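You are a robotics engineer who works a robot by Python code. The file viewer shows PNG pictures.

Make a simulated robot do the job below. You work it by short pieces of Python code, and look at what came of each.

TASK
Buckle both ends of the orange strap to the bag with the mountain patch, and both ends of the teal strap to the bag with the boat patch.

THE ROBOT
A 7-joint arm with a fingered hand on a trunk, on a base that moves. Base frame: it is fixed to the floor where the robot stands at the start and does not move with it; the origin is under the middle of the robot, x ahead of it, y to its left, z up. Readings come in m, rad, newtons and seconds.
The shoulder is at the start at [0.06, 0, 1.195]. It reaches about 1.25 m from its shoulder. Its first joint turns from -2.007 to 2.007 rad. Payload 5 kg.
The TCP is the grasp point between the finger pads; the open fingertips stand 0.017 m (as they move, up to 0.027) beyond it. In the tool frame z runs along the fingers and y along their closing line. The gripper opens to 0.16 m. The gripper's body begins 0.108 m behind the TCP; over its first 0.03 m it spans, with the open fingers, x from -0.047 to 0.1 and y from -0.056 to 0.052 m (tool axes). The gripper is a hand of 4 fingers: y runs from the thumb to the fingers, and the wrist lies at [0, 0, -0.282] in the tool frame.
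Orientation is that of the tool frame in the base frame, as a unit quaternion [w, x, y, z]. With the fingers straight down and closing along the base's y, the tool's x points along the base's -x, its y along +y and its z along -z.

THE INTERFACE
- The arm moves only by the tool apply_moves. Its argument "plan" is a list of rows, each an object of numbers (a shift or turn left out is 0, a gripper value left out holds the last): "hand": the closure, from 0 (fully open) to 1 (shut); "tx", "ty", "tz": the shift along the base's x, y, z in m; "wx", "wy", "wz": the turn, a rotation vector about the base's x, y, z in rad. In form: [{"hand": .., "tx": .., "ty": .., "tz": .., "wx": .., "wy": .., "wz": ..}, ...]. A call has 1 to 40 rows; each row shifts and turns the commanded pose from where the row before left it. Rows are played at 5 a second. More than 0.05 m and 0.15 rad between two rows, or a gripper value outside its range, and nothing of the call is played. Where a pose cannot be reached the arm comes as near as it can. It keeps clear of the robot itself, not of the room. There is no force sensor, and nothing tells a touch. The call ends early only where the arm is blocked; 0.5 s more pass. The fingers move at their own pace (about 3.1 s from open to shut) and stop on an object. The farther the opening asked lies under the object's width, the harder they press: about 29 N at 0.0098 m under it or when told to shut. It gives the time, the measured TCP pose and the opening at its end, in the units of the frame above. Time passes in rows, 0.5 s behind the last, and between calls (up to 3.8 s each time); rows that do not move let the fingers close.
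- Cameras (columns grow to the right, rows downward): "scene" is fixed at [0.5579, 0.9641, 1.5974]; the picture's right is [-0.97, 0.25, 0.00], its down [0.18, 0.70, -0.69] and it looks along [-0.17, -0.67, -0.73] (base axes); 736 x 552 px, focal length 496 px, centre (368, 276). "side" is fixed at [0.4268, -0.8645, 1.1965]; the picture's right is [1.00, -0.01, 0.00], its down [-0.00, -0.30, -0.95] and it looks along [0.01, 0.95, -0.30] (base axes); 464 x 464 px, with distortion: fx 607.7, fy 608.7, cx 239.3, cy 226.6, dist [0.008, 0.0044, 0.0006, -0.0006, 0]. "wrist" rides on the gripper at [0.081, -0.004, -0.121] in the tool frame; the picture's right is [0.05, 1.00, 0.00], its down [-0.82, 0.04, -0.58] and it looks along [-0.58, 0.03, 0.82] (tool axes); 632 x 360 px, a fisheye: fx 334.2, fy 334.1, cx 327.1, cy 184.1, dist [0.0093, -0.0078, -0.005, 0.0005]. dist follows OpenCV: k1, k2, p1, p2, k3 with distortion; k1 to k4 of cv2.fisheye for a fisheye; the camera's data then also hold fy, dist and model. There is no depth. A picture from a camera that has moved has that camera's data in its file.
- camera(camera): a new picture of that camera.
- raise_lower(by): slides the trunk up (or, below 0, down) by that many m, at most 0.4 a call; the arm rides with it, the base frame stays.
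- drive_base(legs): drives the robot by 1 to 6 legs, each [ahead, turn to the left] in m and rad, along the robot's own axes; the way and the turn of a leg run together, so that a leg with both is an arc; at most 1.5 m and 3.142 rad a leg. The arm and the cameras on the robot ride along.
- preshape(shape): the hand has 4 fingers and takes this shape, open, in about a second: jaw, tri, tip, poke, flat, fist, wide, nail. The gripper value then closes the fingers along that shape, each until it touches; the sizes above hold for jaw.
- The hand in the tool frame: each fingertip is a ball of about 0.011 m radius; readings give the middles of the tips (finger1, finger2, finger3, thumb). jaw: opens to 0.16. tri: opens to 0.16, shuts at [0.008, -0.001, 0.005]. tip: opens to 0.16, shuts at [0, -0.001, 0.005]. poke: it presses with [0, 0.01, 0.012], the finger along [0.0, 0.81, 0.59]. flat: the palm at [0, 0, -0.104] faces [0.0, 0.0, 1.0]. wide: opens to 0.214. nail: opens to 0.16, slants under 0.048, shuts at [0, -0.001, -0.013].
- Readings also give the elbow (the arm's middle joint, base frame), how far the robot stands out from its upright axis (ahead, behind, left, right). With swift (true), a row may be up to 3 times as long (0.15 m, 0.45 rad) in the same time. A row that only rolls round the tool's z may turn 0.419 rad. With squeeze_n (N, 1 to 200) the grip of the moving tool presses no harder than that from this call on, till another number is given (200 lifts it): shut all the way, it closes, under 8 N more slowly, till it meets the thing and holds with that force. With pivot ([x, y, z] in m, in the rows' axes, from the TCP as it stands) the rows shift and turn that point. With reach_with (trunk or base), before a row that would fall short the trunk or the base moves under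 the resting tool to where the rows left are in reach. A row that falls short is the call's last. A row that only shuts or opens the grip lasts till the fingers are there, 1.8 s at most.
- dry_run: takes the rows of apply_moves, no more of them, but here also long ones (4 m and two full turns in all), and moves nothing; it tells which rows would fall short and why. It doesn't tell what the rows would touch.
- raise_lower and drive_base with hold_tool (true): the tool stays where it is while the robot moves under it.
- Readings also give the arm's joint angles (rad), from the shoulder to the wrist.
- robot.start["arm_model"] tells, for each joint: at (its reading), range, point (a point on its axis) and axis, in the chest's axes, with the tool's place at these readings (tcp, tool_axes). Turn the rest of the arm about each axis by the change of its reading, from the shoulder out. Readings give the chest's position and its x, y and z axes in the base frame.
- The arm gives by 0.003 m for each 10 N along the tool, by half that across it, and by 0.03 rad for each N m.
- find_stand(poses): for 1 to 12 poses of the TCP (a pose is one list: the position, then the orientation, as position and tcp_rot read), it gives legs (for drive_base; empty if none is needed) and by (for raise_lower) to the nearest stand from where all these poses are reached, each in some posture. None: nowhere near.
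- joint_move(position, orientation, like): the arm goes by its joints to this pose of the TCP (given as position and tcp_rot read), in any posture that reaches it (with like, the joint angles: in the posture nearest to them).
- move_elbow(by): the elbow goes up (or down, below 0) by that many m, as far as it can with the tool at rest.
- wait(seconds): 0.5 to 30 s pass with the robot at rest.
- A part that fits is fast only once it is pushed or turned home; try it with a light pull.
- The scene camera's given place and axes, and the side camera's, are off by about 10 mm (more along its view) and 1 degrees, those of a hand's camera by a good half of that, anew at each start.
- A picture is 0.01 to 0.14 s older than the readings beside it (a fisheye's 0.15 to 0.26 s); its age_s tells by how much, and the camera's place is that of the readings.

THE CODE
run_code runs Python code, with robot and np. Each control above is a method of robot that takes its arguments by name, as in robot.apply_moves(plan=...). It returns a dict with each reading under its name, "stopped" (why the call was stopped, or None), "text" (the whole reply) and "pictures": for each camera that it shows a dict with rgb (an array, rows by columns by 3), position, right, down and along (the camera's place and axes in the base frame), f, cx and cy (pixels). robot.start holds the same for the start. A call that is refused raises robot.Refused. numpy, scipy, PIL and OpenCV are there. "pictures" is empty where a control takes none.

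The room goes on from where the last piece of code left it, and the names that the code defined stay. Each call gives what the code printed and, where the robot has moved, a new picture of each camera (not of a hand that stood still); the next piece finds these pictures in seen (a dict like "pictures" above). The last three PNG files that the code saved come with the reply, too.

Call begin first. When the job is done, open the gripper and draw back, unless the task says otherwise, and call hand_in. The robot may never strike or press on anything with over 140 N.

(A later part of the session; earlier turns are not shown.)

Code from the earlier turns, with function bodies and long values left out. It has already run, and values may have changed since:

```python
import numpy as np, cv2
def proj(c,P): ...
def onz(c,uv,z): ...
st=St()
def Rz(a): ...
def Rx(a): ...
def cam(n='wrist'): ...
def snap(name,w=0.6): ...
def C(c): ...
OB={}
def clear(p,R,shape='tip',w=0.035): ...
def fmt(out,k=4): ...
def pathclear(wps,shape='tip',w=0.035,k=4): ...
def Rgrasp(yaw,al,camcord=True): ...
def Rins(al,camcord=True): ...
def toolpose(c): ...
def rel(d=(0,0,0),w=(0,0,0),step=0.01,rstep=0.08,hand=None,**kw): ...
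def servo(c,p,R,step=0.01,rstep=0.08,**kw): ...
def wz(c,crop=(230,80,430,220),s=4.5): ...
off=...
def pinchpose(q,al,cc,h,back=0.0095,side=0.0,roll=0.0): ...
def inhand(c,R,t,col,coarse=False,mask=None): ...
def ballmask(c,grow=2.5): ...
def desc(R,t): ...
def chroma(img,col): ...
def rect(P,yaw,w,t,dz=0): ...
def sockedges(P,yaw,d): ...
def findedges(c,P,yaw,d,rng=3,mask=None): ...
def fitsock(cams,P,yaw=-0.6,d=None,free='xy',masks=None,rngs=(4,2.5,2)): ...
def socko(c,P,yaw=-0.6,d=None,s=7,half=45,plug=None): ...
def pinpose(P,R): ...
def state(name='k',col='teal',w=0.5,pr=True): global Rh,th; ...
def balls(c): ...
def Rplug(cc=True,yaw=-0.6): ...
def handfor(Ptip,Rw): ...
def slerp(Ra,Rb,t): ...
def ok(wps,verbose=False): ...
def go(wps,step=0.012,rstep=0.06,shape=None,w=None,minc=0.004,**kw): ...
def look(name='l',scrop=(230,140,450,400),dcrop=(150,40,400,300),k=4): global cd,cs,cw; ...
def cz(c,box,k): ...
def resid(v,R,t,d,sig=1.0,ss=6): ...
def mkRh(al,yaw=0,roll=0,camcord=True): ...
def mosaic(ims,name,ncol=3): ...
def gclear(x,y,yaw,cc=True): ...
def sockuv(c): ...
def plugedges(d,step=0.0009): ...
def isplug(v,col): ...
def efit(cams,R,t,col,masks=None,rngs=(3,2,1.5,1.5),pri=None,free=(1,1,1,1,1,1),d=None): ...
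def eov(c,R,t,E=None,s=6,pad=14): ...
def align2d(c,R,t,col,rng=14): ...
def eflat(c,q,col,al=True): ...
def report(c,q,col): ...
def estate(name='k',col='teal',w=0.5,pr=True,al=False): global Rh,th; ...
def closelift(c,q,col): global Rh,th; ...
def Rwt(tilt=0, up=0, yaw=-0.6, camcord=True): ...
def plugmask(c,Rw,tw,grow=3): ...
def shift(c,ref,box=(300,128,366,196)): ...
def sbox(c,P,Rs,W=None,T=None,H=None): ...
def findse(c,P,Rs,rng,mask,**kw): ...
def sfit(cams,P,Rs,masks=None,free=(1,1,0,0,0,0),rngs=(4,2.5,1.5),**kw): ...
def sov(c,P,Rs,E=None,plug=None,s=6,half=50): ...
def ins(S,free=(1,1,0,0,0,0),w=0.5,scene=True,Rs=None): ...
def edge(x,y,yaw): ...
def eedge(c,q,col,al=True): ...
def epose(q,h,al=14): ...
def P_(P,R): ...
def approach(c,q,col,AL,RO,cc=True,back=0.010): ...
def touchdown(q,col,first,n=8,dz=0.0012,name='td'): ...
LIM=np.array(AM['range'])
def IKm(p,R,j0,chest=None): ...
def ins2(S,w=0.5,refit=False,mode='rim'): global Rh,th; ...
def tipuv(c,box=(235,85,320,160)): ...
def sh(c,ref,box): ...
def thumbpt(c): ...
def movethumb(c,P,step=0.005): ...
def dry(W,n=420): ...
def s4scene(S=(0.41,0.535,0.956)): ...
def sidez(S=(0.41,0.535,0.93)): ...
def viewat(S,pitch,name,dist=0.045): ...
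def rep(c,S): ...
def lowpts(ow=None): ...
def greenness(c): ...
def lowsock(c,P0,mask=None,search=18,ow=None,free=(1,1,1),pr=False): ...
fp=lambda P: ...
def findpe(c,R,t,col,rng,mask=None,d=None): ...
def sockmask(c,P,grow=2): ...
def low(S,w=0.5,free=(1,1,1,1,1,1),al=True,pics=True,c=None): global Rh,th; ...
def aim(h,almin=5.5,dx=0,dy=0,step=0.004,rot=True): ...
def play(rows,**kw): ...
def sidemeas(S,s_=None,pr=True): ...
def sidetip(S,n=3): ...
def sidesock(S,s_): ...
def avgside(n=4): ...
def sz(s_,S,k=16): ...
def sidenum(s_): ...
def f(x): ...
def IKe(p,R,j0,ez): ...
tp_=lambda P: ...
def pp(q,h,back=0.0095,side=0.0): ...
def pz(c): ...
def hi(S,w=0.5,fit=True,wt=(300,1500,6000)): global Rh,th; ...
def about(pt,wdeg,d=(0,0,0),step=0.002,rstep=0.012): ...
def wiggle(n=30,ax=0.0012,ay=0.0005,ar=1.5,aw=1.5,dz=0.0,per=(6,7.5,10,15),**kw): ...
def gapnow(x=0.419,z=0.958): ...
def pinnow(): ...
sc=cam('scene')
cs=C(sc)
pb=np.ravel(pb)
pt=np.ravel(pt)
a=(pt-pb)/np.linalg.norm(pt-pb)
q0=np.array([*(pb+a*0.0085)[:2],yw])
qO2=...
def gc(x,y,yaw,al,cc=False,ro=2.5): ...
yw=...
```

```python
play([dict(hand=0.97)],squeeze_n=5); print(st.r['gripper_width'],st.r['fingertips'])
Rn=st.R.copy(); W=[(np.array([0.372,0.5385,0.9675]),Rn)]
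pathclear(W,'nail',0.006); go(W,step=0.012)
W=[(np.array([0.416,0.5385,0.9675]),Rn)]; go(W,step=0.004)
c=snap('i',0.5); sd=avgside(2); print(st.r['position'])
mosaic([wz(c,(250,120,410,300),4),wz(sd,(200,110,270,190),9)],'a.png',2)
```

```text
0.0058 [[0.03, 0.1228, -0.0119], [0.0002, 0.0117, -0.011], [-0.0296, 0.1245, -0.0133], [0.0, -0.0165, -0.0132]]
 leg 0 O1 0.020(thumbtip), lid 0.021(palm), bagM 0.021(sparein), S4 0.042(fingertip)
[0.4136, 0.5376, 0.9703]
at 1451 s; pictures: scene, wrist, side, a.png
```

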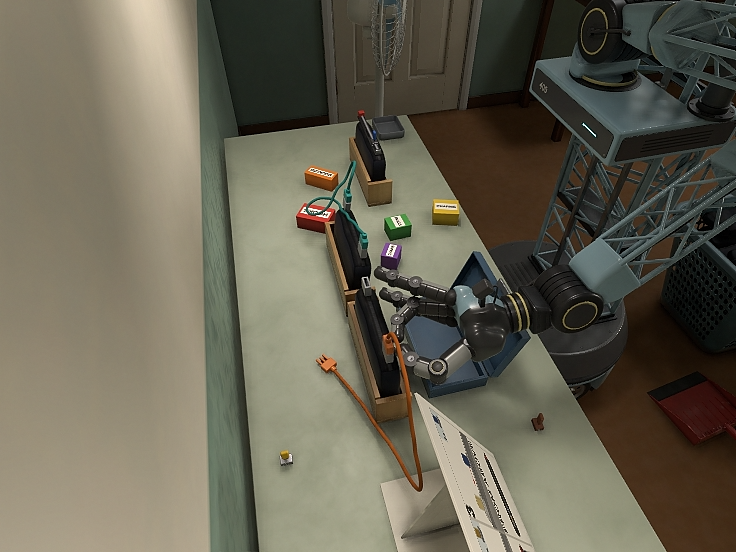

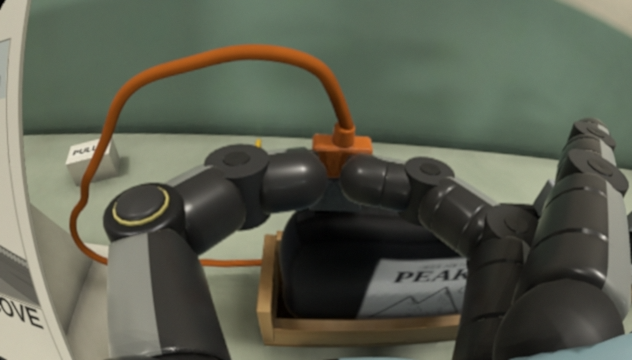

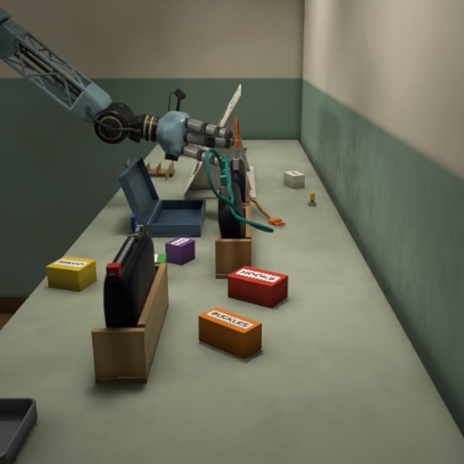

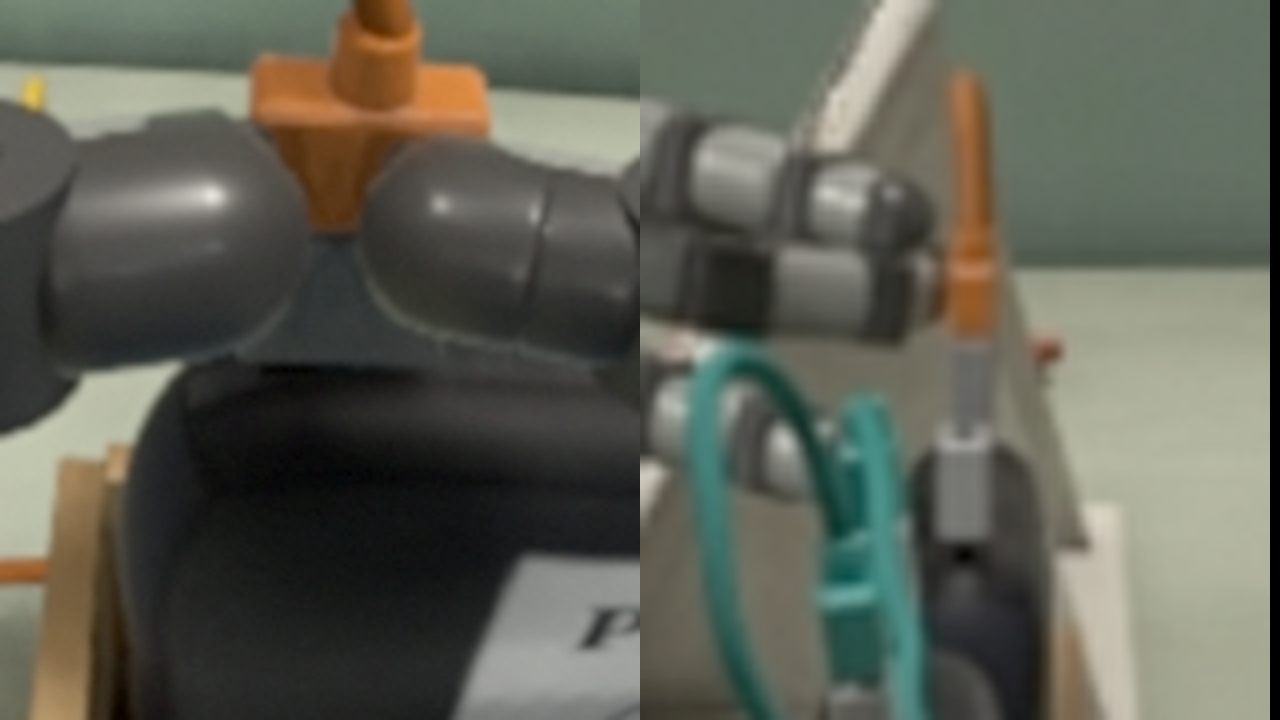

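```python
rel((-0.035,0,0.005),step=0.008); rel((-0.02,0,0.07),step=0.015)
sd=avgside(6); im=sd['rgb'].astype(np.float32)
G=im.mean(2); O=im[...,0]-0.6*im[...,1]-0.4*im[...,2]
for y in range(120,149,2):
    o=O[y,230:244]; w=np.maximum(0,o-0.4*o.max()); print('O',y,'%.2f'%((w@np.arange(230,244))/w.sum()),int(o.max()),end=' | ')
print()
for y in range(148,172):
    g=G[y,230:243]; print(y,' '.join('%3d'%v for v in g))
cs_=C(sd); print(proj(cs_,np.array([[0.42,0.392,0.98],[0.42,0.392,0.93],[0.42,0.538,1.0],[0.42,0.538,0.95]])))
mosaic([wz(sd,(205,110,270,200),10)],'a.png',1)
```

```text
O 120 230.26 51 | O 122 230.32 63 | O 124 230.45 66 | O 126 230.62 66 | O 128 230.76 64 | O 130 230.91 64 | O 132 231.06 66 | O 134 231.21 69 | O 136 231.45 78 | O 138 231.68 79 | O 140 231.75 84 | O 142 231.78 83 | O 144 231.82 83 | O 146 231.81 66 | O 148 236.03 29 | 
148  84  84  78  75  78  84  90  91  92  89  84  81  80
149  89  89  87  85  80  86  92  92  94  93  84  81  80
150  87  85  85  84  81  88  93  94  95  95  85  81  80
151  85  83  83  82  79  87  94  95  96  97  89  81  80
152  83  82  82  81  79  85  94  95  96  97  93  81  80
153  83  80  81  80  78  83  96  96  97  98  98  84  80
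154  82  78  79  78  77  83  96  98  98  99 100  89  80
155  76  75  76  76  76  82  96  99 100 101 101  95  82
156  70  74  78  81  75  82  97  99 100 102 102 100  84
157  76  70  85 107  88  87  99 100 102 103 103 103  90
158  94  73  95 131  98  80  90  96 102 106 105 105  95
159 128 122 131 137  88  51  53  63  85 102 108 107 100
160 112 108 104  99  66  37  34  35  49  80 105 109 104
161  91  91  90  85  61  38  36  33  32  53  95 108 107
162  89  90  90  87  64  41  38  37  34  43  81 109 110
163  89  90  90  88  67  43  40  40  38  38  63 103 110
164  89  90  90  88  69  46  41  41  40  38  52  92 109
165  88  90  90  89  71  46  41  41  41  40  47  80 108
166  89  90  91  90  74  46  38  39  39  40  43  64 105
167  91  90  91  89  76  47  37  37  38  40  44  58  98
168  92  90  91  89  75  48  38  38  38  40  45  53  86
169  87  86  86  82  66  46  42  40  39  42  45  49  76
170  60  47  43  43  38  39  42  41  41  41  46  49  69
171  52  20   9  18  25  36  40  39  40  41  45  50  67
[[237.3655 147.6687]
 [237.3393 170.9521]
 [237.2595 128.6465]
 [237.2376 149.9514]]
at 1454 s; pictures: scene, wrist, side, a.png
```

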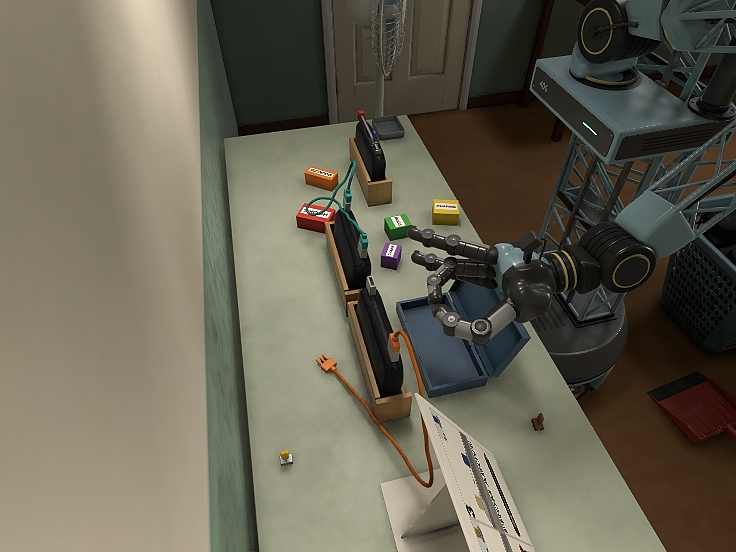

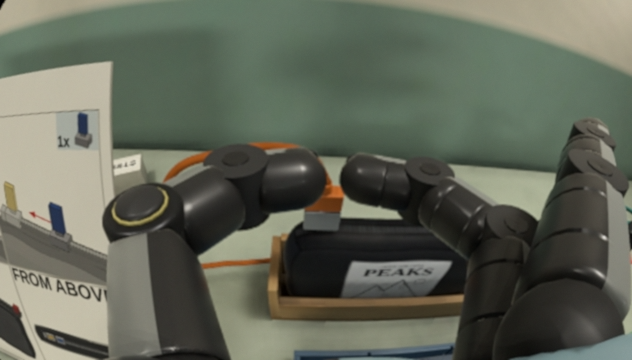

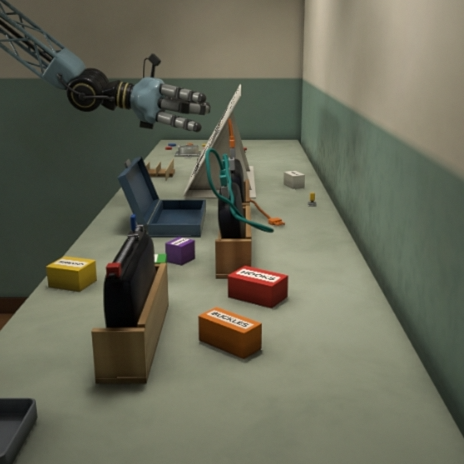

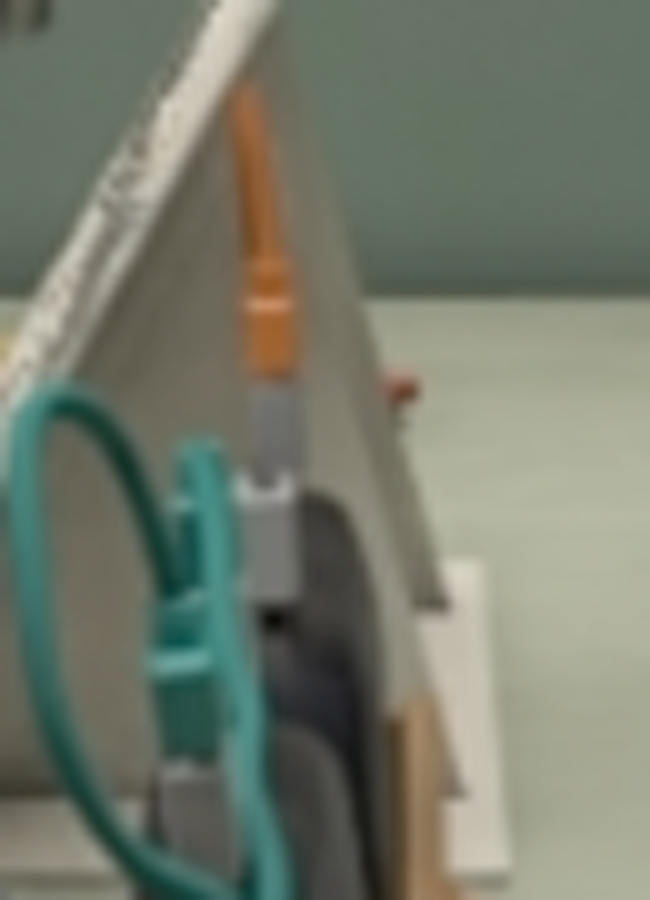

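```python
OB['ocord']=(np.array([0.405,0.62,0.97]),np.array([0.015,0.085,0.062]),np.eye(3))
play([dict(hand=0.76)])
Ra=Rins(15,True); pa=np.array([0.38,0.42,1.19])
W=[(pa,Ra)]; pathclear(W,'nail',0.036); print(dry(W)); go(W,step=0.03,rstep=0.1); print(st.r['joint angles'],st.r['elbow'])
W=[(pa,Ra@Rz(-60)),(pa,Ra@Rz(-120)),(pa,Ra@Rz(-180))]; pathclear(W,'nail',0.036); print(dry(W)); print(np.round(Rins(15,False)-Ra@Rz(-180),3))
go(W,step=0.03,rstep=0.14); print(st.r['joint angles'],st.r['elbow'])
```

```text
leg 0 ocord 0.032(thumbtip), O1 0.062(thumbtip), lid 0.068(palm), board 0.087(thumb)
every row is in reach
[-1.689, 0.764, -1.087, 2.075, 1.084, -0.426, 1.429] [-0.2613, 0.3602, 1.5334]
 leg 0 ocord 0.135(thumb), O1 0.169(thumb), S2 0.171(sparetip), S3 0.190(thumb)
 leg 1 ocord 0.136(thumb), O1 0.169(thumb), S2 0.175(thumb), S3 0.179(thumb)
 leg 2 ocord 0.125(sparetip), board 0.158(sparetip), O1 0.170(sparetip), S2 0.175(thumb)
every row is in reach
[[ 0. -0.  0.]
 [-0.  0.  0.]
 [ 0. -0.  0.]]
[-1.799, 0.96, -1.309, 2.08, 0.782, -0.234, -1.272] [-0.3091, 0.4135, 1.4604]
at 1462 s; pictures: scene, wrist, side
```

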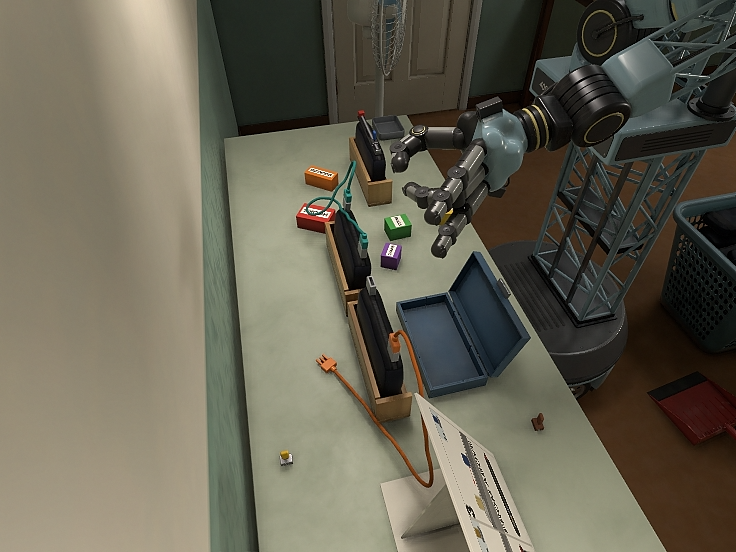

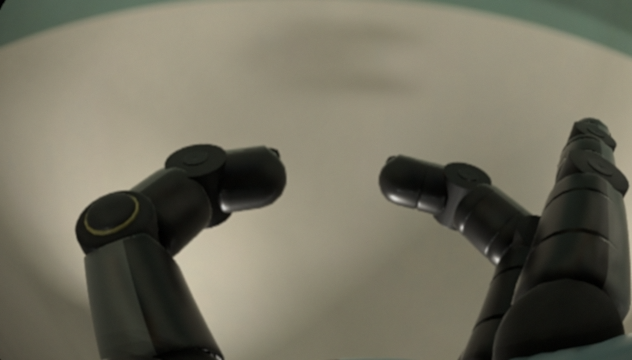

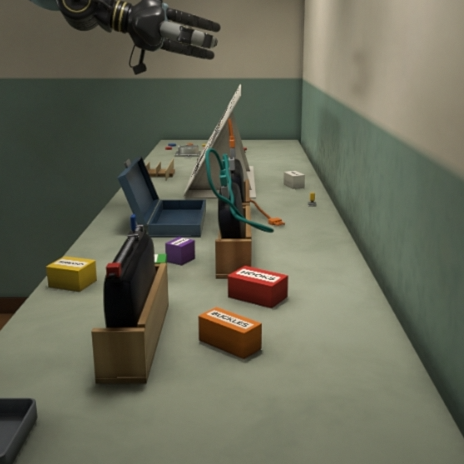

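```python
TURN=[(-180,-75),(-150,-66),(-120,-55),(-90,-42),(-60,-27),(-30,-10),(0,8)]
def tw_(k,P): return pinpose(P,Rgrasp(TURN[k][0],TURN[k][1],False))
Pk=[np.array([0.40+0.11*k/6,0.42,1.17-0.06*k/6]) for k in range(7)]
W=[tw_(k,Pk[k]) for k in range(1,7)]; pathclear(W,'nail',0.036,k=3); print(dry(W))
for w_ in W:
    go([w_],step=0.03,rstep=0.1); print(st.r['joint angles'],st.r['elbow'])
```

```text
leg 0 ocord 0.102(sparetip), O1 0.144(sparetip), S2 0.156(cam)
 leg 1 ocord 0.102(sparetip), S2 0.142(cam), O1 0.144(sparetip)
 leg 2 ocord 0.126(sparetip), wall 0.132(thumb), S2 0.142(cam)
 leg 3 wall 0.081(wrist), S2 0.126(sparetip), ocord 0.146(fingertip)
 leg 4 wall 0.069(cam), S2 0.119(sparetip), ocord 0.138(thumb)
 leg 5 wall 0.067(cam), ocord 0.121(thumb), S2 0.122(sparetip)
every row is in reach
[-1.154, 0.527, -0.703, 2.096, -0.237, -0.562, -1.059] [-0.1172, 0.2463, 1.6003]
[-0.682, 0.524, -0.398, 1.866, -1.408, -0.698, -0.492] [-0.0243, 0.1677, 1.5973]
[-0.614, 0.696, -0.443, 1.484, -1.986, -1.117, -0.318] [0.0384, 0.1858, 1.5429]
[-0.6, 0.887, -0.468, 1.068, -2.314, -1.452, -0.44] [0.09, 0.215, 1.4702]
[-0.712, 0.976, -0.602, 0.902, -2.525, -1.506, -0.815] [0.0859, 0.2632, 1.4355]
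[-0.911, 0.946, -0.82, 1.115, -2.508, -1.192, -1.396] [0.0244, 0.3139, 1.4484]
at 1472 s; pictures: scene, wrist, side
```

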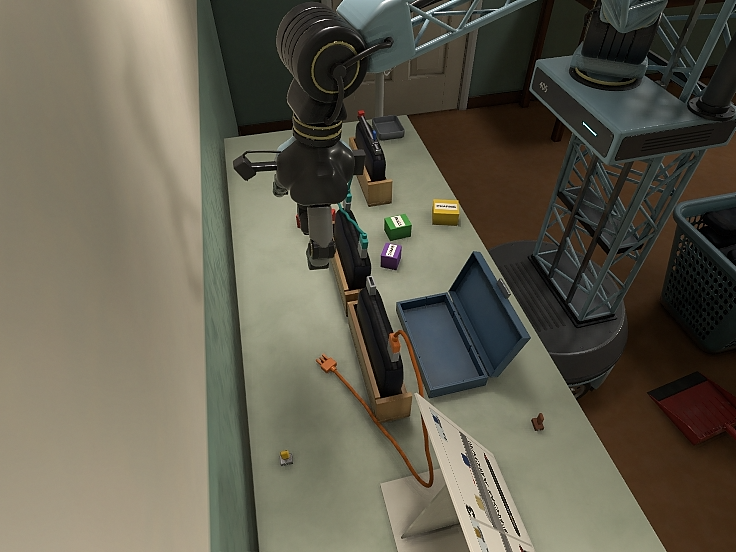

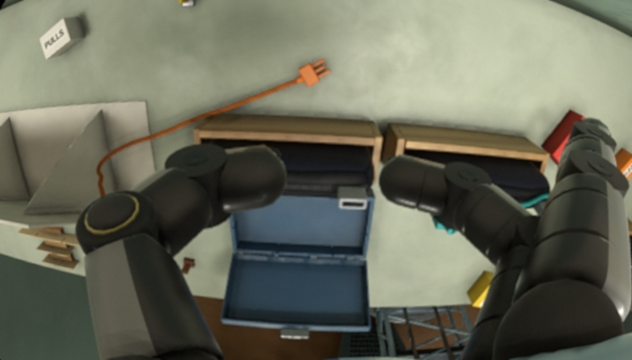

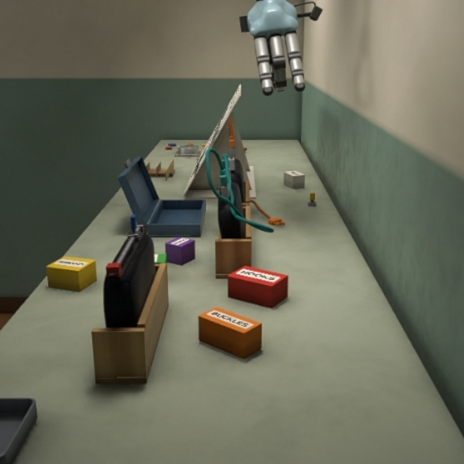

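```python
print(off)
play([dict(hand=0.5)]); c=snap('i',0.5); print(st.r['fingertips'],st.r['gripper_width'])
q,rms,n=eflat(c,qO2,'orange'); print(q,rms,n)
tt=c['tips'][3]+off
def thpose(P,yaw,al,ro=3): 
    R=Rgrasp(yaw,al,False)@Rx(-ro); return np.array(P)-R@tt,R
for P,yw,al in (((0.481,0.418,0.8145),15,-15),((0.481,0.418,0.8145),15,-12),((0.5,0.425,0.8145),12,-8),((0.52,0.43,0.8145),8,0),((0.55,0.44,0.8145),5,8)):
    p,R=thpose(P,yw,al); print(P,yw,al,fmt(clear(p,R,'nail',0.08),5),'finger z %.4f'%(p+R@c['tips'][1])[2])
p,R=thpose((0.483,0.418,0.86),15,-13); W=[(p+[0.01,0,0.15],R),(p,R)]; pathclear(W,'nail',0.08); print(dry(W+[thpose((0.481,0.418,0.8145),15,-13),thpose((0.55,0.44,0.8145),5,8)]))
```

```text
[0.0015 0.0006 0.0011]
[[0.0299, 0.1221, -0.0137], [-0.0003, 0.0505, 0.0067], [-0.0296, 0.1245, -0.0133], [-0.0006, -0.0527, 0.0045]] 0.08
[  0.5092   0.4339 -58.4691] 0.1957570338368348 144
(0.481, 0.418, 0.8145) 15 -15 standM 0.021(thumbtip), table 0.023(thumb), bagM 0.027(thumbtip), S3 0.036(palm), standB 0.047(spare) finger z 0.8189
(0.481, 0.418, 0.8145) 15 -12 standM 0.020(thumbtip), table 0.023(thumb), bagM 0.023(palm), S3 0.029(palm), standB 0.044(spare) finger z 0.8189
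(0.5, 0.425, 0.8145) 12 -8 table 0.023(thumb), bagM 0.031(palm), S3 0.035(palm), standM 0.039(thumb), wall 0.043(cam) finger z 0.8189
(0.52, 0.43, 0.8145) 8 0 table 0.023(thumb), bagM 0.025(palm), S3 0.032(palm), wall 0.042(cam), standB 0.051(spare) finger z 0.8188
(0.55, 0.44, 0.8145) 5 8 table 0.023(thumb), bagM 0.029(palm), wall 0.033(cam), S3 0.041(palm), standB 0.062(spare) finger z 0.8186
 leg 0 wall 0.039(cam), S3 0.073(thumbtip), bagM 0.084(thumbtip), S2 0.105(fingertip)
 leg 1 standM 0.022(thumbtip), bagM 0.028(thumbtip), wall 0.039(cam), S3 0.047(palm)
every row is in reach
at 1474 s; pictures: scene, wrist, side
```

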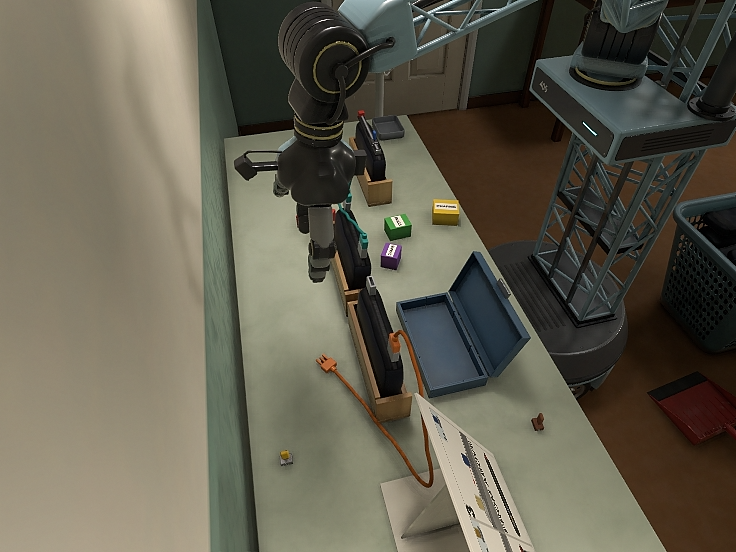

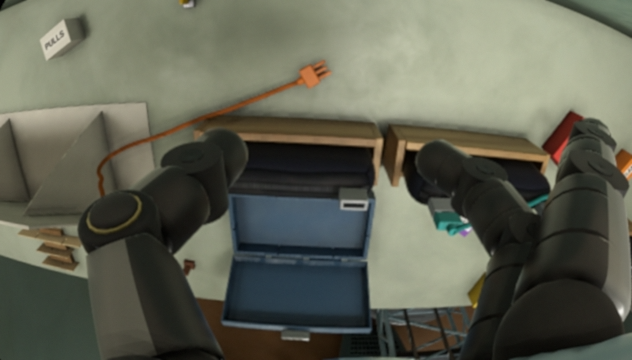

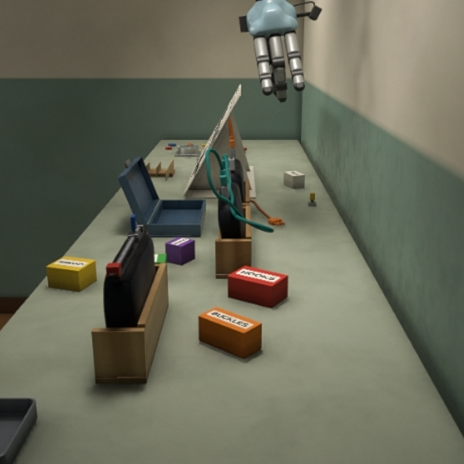

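```python
go(W,step=0.02,rstep=0.08); c=snap('i',0.5); print(st.r['joint angles'],st.r['elbow'],thumbpt(c),st.r['chest position'])
q,rms,n=eflat(c,q,'orange'); print(q,rms,n)
```

```text
[-0.724, 1.292, -0.716, 0.876, -2.468, -1.4, -1.66] [0.1265, 0.3025, 1.2909] [0.4832 0.4163 0.8618] [-0.3157, -0.0007, 1.1827]
[  0.5085   0.4327 -59.1446] 0.35931147028588845 163
at 1478 s; pictures: scene, wrist, side
```

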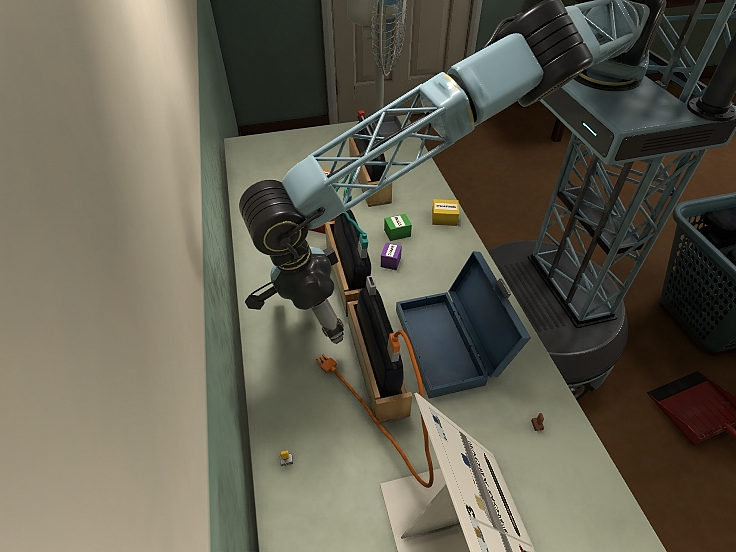

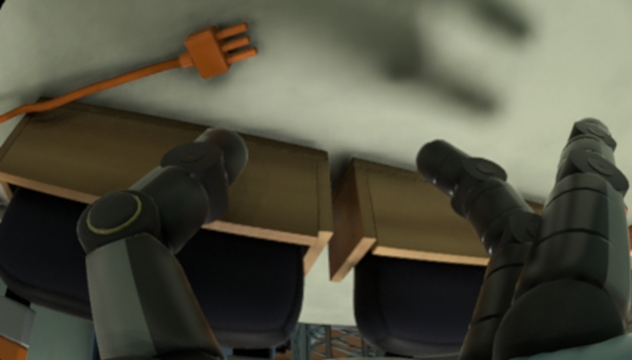

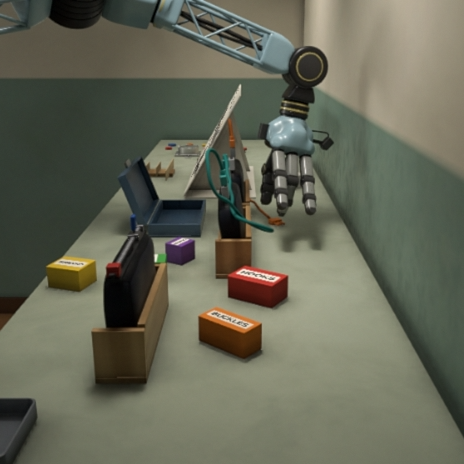

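```python
def sidept(q,back,gap):
    a=np.array([np.cos(np.radians(q[2])),np.sin(np.radians(q[2]))]); r=np.array([a[1],-a[0]])
    return np.r_[q[:2]-back*a+(0.0131+0.0115+gap)*r,0.8155]
def thmove(c,P,yaw,al,step=0.004):
    p,R=thpose(P,yaw,al); return servo(c,p,R,step=step,rstep=0.03)
P=sidept(q,0.005,0.006); print(P)
movethumb(c,P+[0,0,0.012],step=0.01); c=snap('i',0.5); movethumb(c,P); c=snap('i',0.5); print(thumbpt(c))
P=P+0.022*np.array([np.cos(0.4),np.sin(0.4),0]); thmove(c,P,12,-8); c=snap('i',0.5); print(thumbpt(c))
q2,rms,n=eflat(c,q+[0.014,0.007,12],'orange'); print(q2,rms,n)
```

```text
[0.4797 0.4213 0.8155]
[0.479  0.4206 0.8147]
[0.5011 0.4295 0.8147]
[  0.5227   0.4447 -47.652 ] 0.4873311750960347 143
at 1483 s; pictures: scene, wrist, side
```

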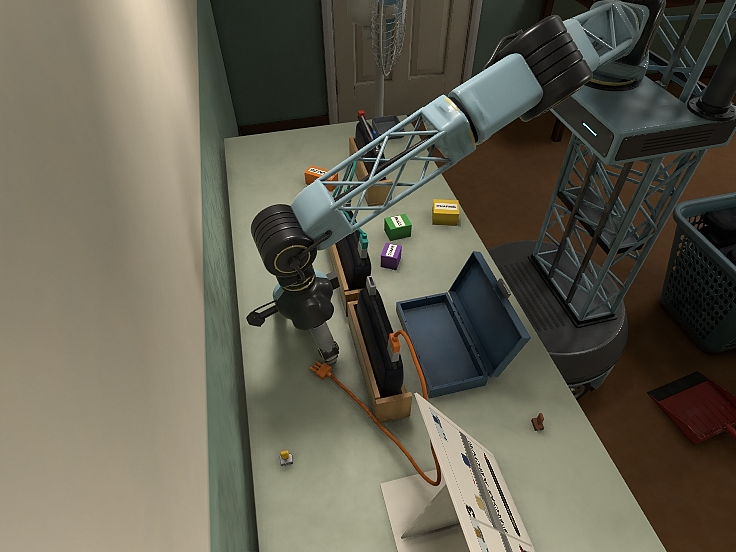

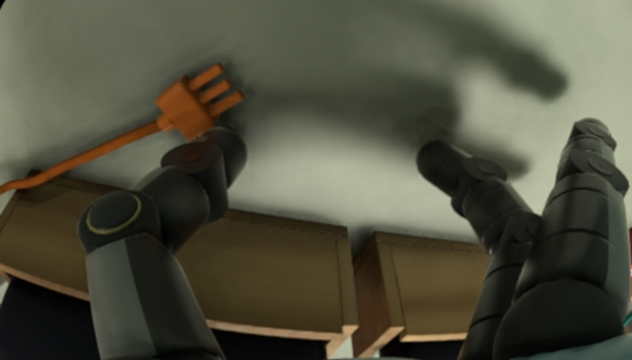

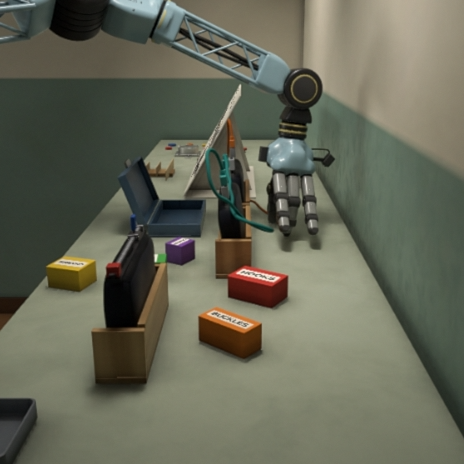

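```python
q=q2; P=sidept(q,0.012,0.003); movethumb(c,P); c=snap('i',0.5)
P=P+0.028*np.array([np.cos(0.3),np.sin(0.3),0]); thmove(c,P,8,0); c=snap('i',0.5); print(thumbpt(c))
q2,rms,n=eflat(c,q+[0.022,0.009,12],'orange'); print(q2,rms,n)
```

```text
[0.5199 0.4428 0.8153]
[  0.5384   0.463  -42.9552] 0.406231493532933 214
at 1487 s; pictures: scene, wrist, side
```

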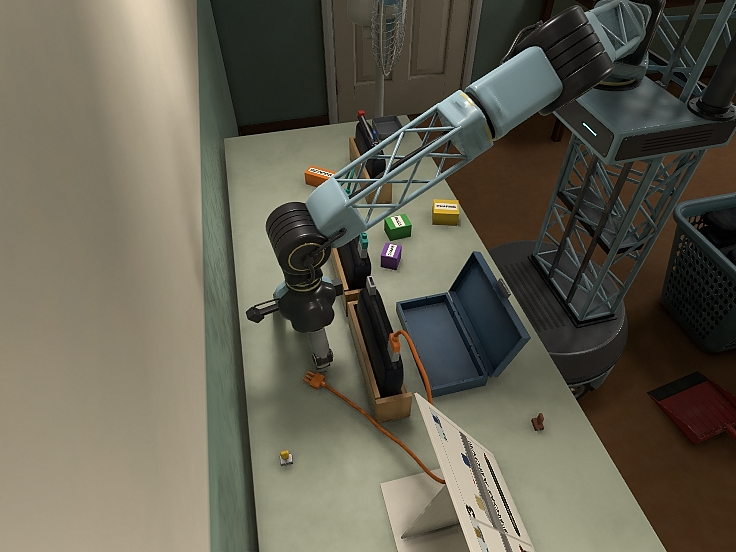

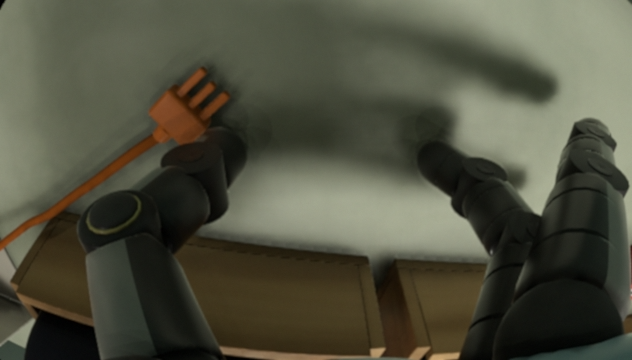

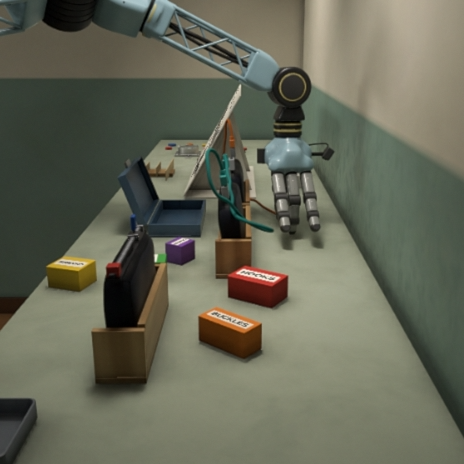

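```python
q=q2; a=np.array([np.cos(np.radians(q[2])),np.sin(np.radians(q[2]))]); r=np.array([a[1],-a[0]])
movethumb(c,sidept(q,0.02,0.004)); c=snap('i',0.5)
P=np.r_[q[:2]-0.028*a+0.0215*r,0.815]; movethumb(c,P); c=snap('i',0.5); im0=c['rgb']
P=P+0.024*np.array([np.cos(-0.15),np.sin(-0.15),0]); thmove(c,P,6,3); c=snap('i',0.5); print(thumbpt(c))
q2,rms,n=eflat(c,q+[0.02,0.002,15],'orange'); print(q2,rms,n)
```

```text
[0.5244 0.4614 0.8131]
[  0.5575   0.4637 -23.366 ] 0.45037384579072687 223
at 1492 s; pictures: scene, wrist, side
```

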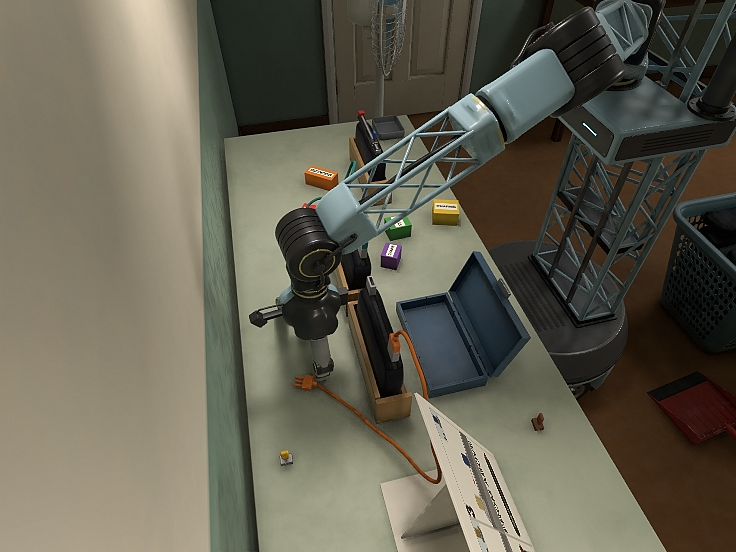

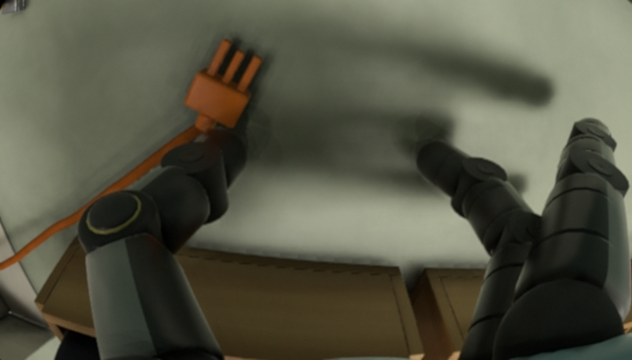

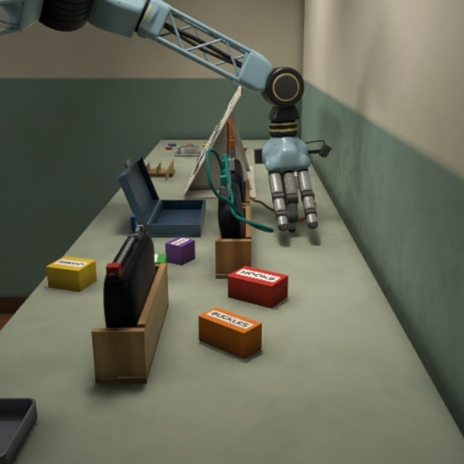

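```python
q=q2; P=thumbpt(c); P[2]=0.815; P=P+0.013*np.array([np.cos(-0.12),np.sin(-0.12),0]); thmove(c,P,4,6); c=snap('i',0.5); print(thumbpt(c))
q2,rms,n=eflat(c,q+[0.012,0.001,10],'orange'); print(q2,rms,n)
rel((-0.004,-0.003,0.002),step=0.003); rel((0,0.0,0.03),step=0.01); c=snap('i',1.0); q,rms,n=eflat(c,q2,'orange'); print(q,rms,n,[gc(q[0],q[1],q[2],al) for al in (8,10,12)],st.r['joint angles'])
```

```text
[0.5381 0.4592 0.8167]
[  0.5693   0.4652 -19.0668] 0.3587867314277569 156
[  0.569    0.4659 -19.6779] 0.3293546934931867 156 [(np.float64(0.026110354725409585), 'wall', np.str_('cam')), (np.float64(0.029748715283019016), 'standM', np.str_('sparetip')), (np.float64(0.02970011354295658), 'standM', np.str_('sparetip'))] [-0.853, 1.255, -0.787, 1.059, -2.367, -1.021, -1.494]
at 1496 s; pictures: scene, wrist, side
```

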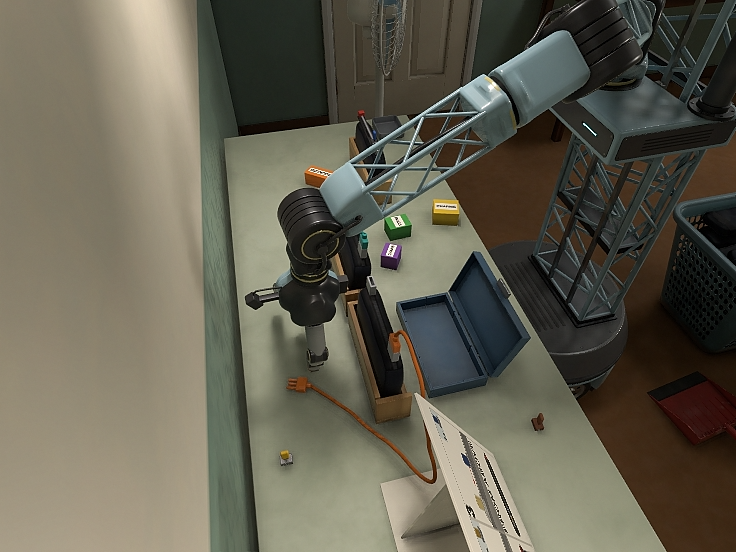

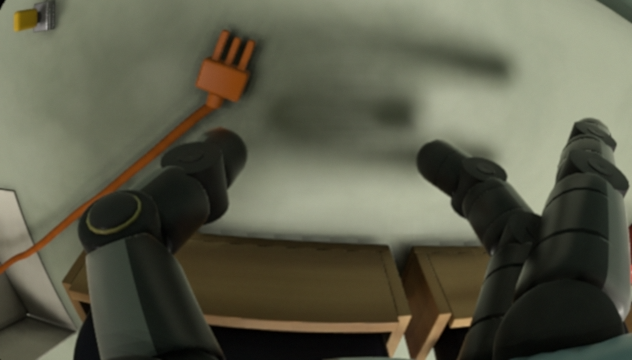

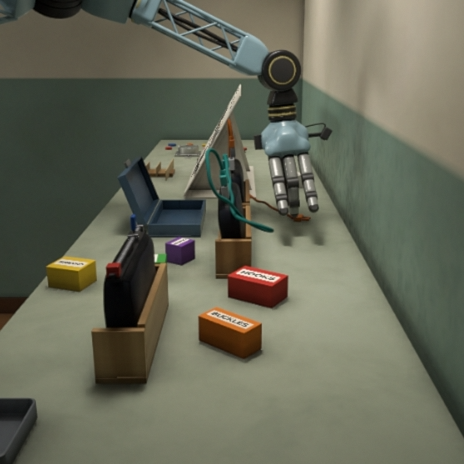

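```python
AL,RO,BK=12,2.3,0.0105
rel((0,0,0.02),step=0.01,hand=0.76); play([dict(hand=0.76)]); print(st.r['gripper_width'],st.r['fingertips'])
p,R=pinchpose(q,AL,False,0.04,BK,0,RO); W=[(p,R)]; pathclear(W+[pinchpose(q,AL,False,0.0,BK,0,RO)],'nail',0.036); print(dry(W+[pinchpose(q,AL,False,-0.003,BK,0,RO)]))
go(W,step=0.015,rstep=0.06); c=snap('i',0.5); q,rms,n=eflat(c,q,'orange'); q=report(c,q,'orange')
servo(c,*pinchpose(q,AL,False,0.014,BK,0,RO),step=0.008); c=snap('i',0.5); q,rms,n=eflat(c,q,'orange'); q=report(c,q,'orange'); print(st.r['joint angles'])
```

```text
0.0382 [[0.0297, 0.1229, -0.0125], [-0.0004, 0.0301, -0.0128], [-0.0296, 0.1245, -0.0133], [0.0006, -0.0319, -0.0142]]
 leg 0 standM 0.029(sparetip), bagM 0.035(sparetip), wall 0.036(cam), standB 0.036(sparetip)
 leg 1 table 0.001(thumb), standM 0.029(sparetip), bagM 0.031(palm), wall 0.036(cam)
every row is in reach
q [  0.5677   0.4639 -20.1541] rms 0.25 n 239 pinch: back 0.0097 right 0.0017 z 0.8523 hand yaw 160.3 uv [325.6  128.42] tcpz 0.8406
q [  0.5695   0.4664 -19.5804] rms 0.41 n 222 pinch: back 0.0103 right 0.0007 z 0.8238 hand yaw 160.3 uv [330.57 141.59] tcpz 0.8135
[-0.871, 1.44, -0.906, 0.789, -2.33, -1.075, -0.915]
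at 1502 s; pictures: scene, wrist, side
```

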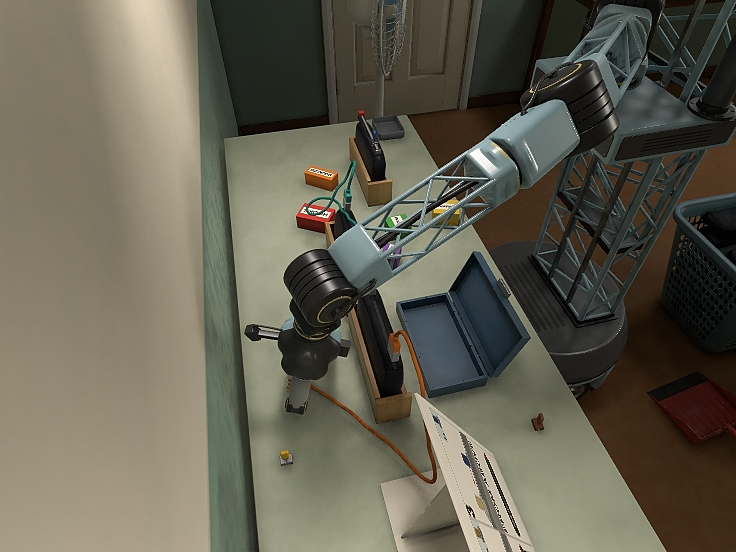

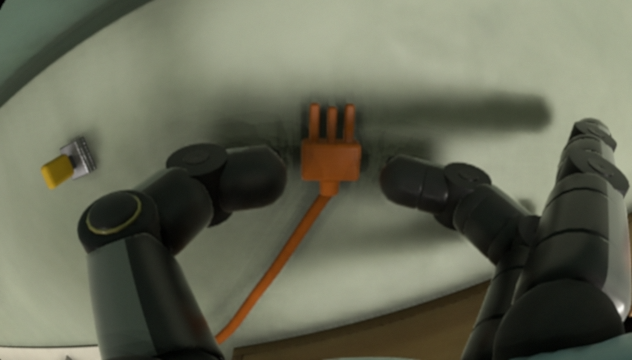

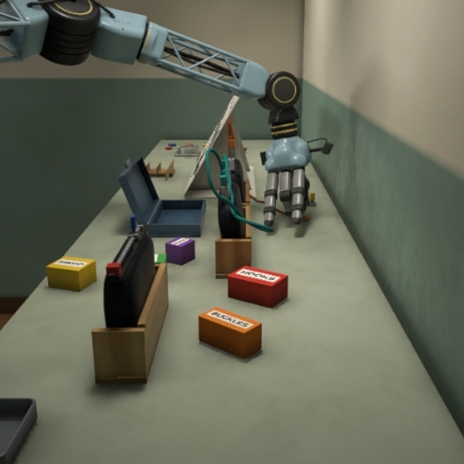

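```python
RO=2.6
servo(c,*pinchpose(q,AL,False,0.004,BK,0,RO),step=0.004); c=snap('i',0.5); q,rms,n=eflat(c,q,'orange'); q=report(c,q,'orange')
q,c=touchdown(q,'orange',0.001,n=4)
print(st.r['fingertips']); mosaic([wz(c,(250,110,410,250),5)],'a.png',1)
```

```text
q [  0.5694   0.4647 -19.9973] rms 0.41 n 211 pinch: back 0.0112 right -0.0007 z 0.8159 hand yaw 160.3 uv [334.69 144.54] tcpz 0.8041
q [  0.5744   0.4638 -19.9315] rms 0.42 n 102 pinch: back 0.0182 right -0.0011 z 0.8154 hand yaw 160.4 uv [336.33 129.33] tcpz 0.8028
q [  0.5695   0.4645 -19.7075] rms 0.36 n 210 pinch: back 0.0106 right -0.0004 z 0.8145 hand yaw 160.4 uv [333.99 146.63] tcpz 0.8013
q [  0.569    0.4653 -20.0208] rms 0.44 n 196 pinch: back 0.0107 right -0.0001 z 0.8136 hand yaw 160.4 uv [333.66 147.18] tcpz 0.8007
q [  0.569    0.4653 -19.8383] rms 0.39 n 216 pinch: back 0.0106 right -0.0003 z 0.8130 hand yaw 160.3 uv [334.05 147.74] tcpz 0.8005
q [  0.5691   0.4657 -19.8666] rms 0.39 n 201 pinch: back 0.0101 right -0.0017 z 0.8133 hand yaw 160.3 uv [337.46 148.65] tcpz 0.7996
[[0.0292, 0.122, -0.0126], [-0.0004, 0.0301, -0.0128], [-0.0301, 0.1252, -0.0149], [-0.0003, -0.0305, -0.0141]]
at 1509 s; pictures: scene, wrist, side, a.png
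```

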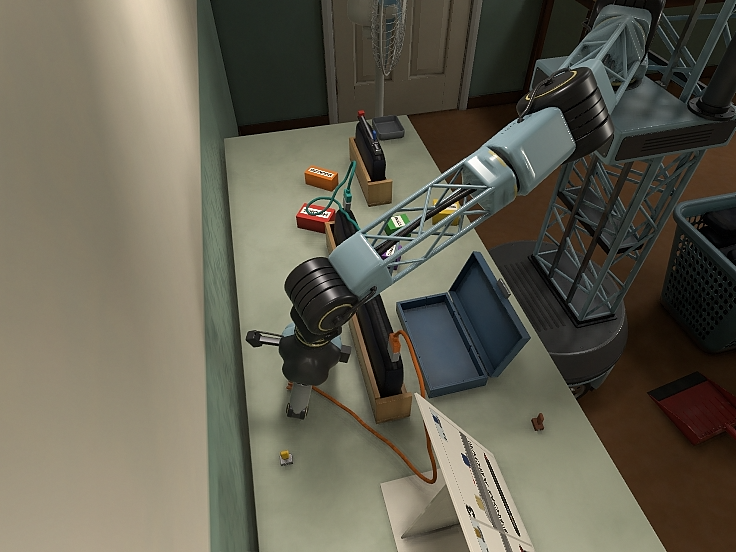

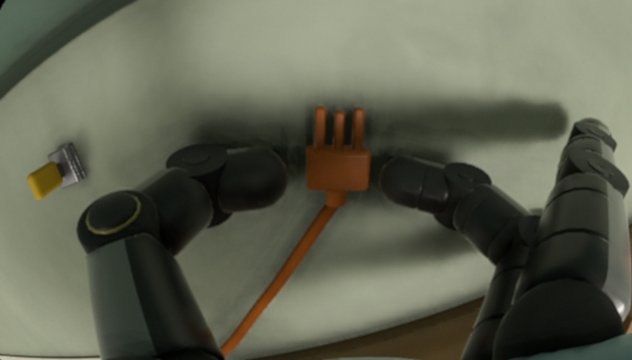

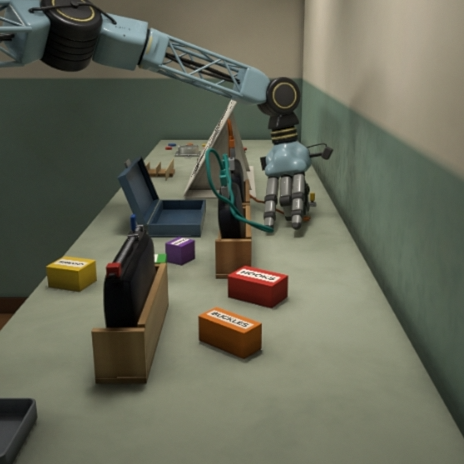

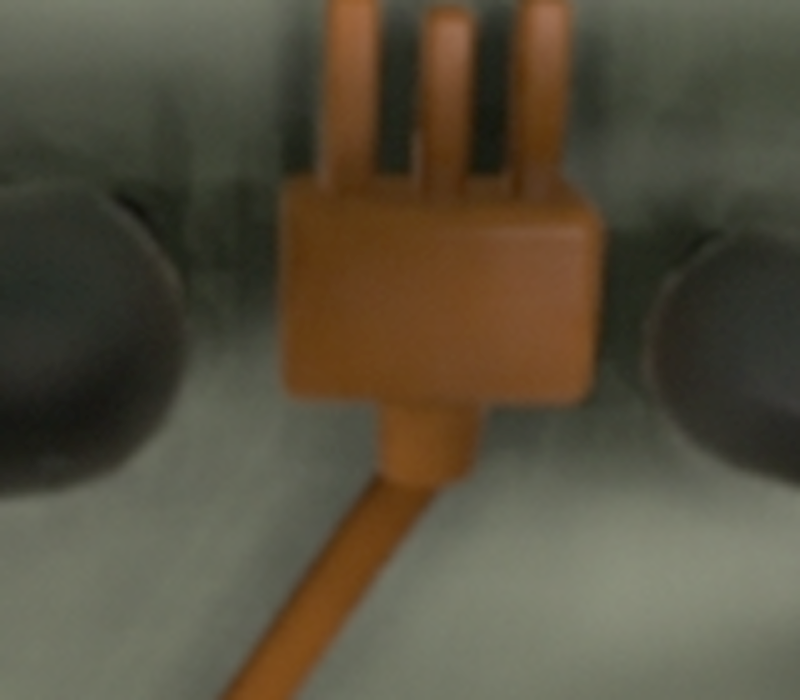

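```python
closelift(c,q,'orange')
```

```text
alpha 8.4  yaw 2.1 roll 0.3  pinch in plug frame[ 0.0026 -0.0092  0.0084] rms 0.37 n 190 w 0.0225 | tip [0.5849 0.4605 0.8051] axis [ 0.925 -0.374  0.06 ]
alpha 8.8  yaw 2.0 roll 0.2  pinch in plug frame[ 0.0024 -0.0096  0.009 ] rms 0.32 n 195 w 0.0215 | tip [0.5862 0.4606 0.8161] axis [ 0.925 -0.375  0.059]
alpha 8.2  yaw 1.6 roll 0.6  pinch in plug frame[ 0.0022 -0.0096  0.008 ] rms 0.35 n 188 w 0.0206 | tip [0.5868 0.4603 0.8169] axis [ 0.928 -0.367  0.068]
alpha 8.7  yaw 1.4 roll 0.2  pinch in plug frame[ 0.0022 -0.0096  0.0078] rms 0.32 n 188 w 0.0198 | tip [0.5867 0.4603 0.8168] axis [ 0.929 -0.364  0.059]
[[0.0307, 0.094, 0.0036], [-0.0007, 0.0199, -0.0121], [-0.0303, 0.099, 0.0026], [0.0007, -0.025, -0.0154]]
at 1516 s; pictures: scene, wrist, side, m.png
```

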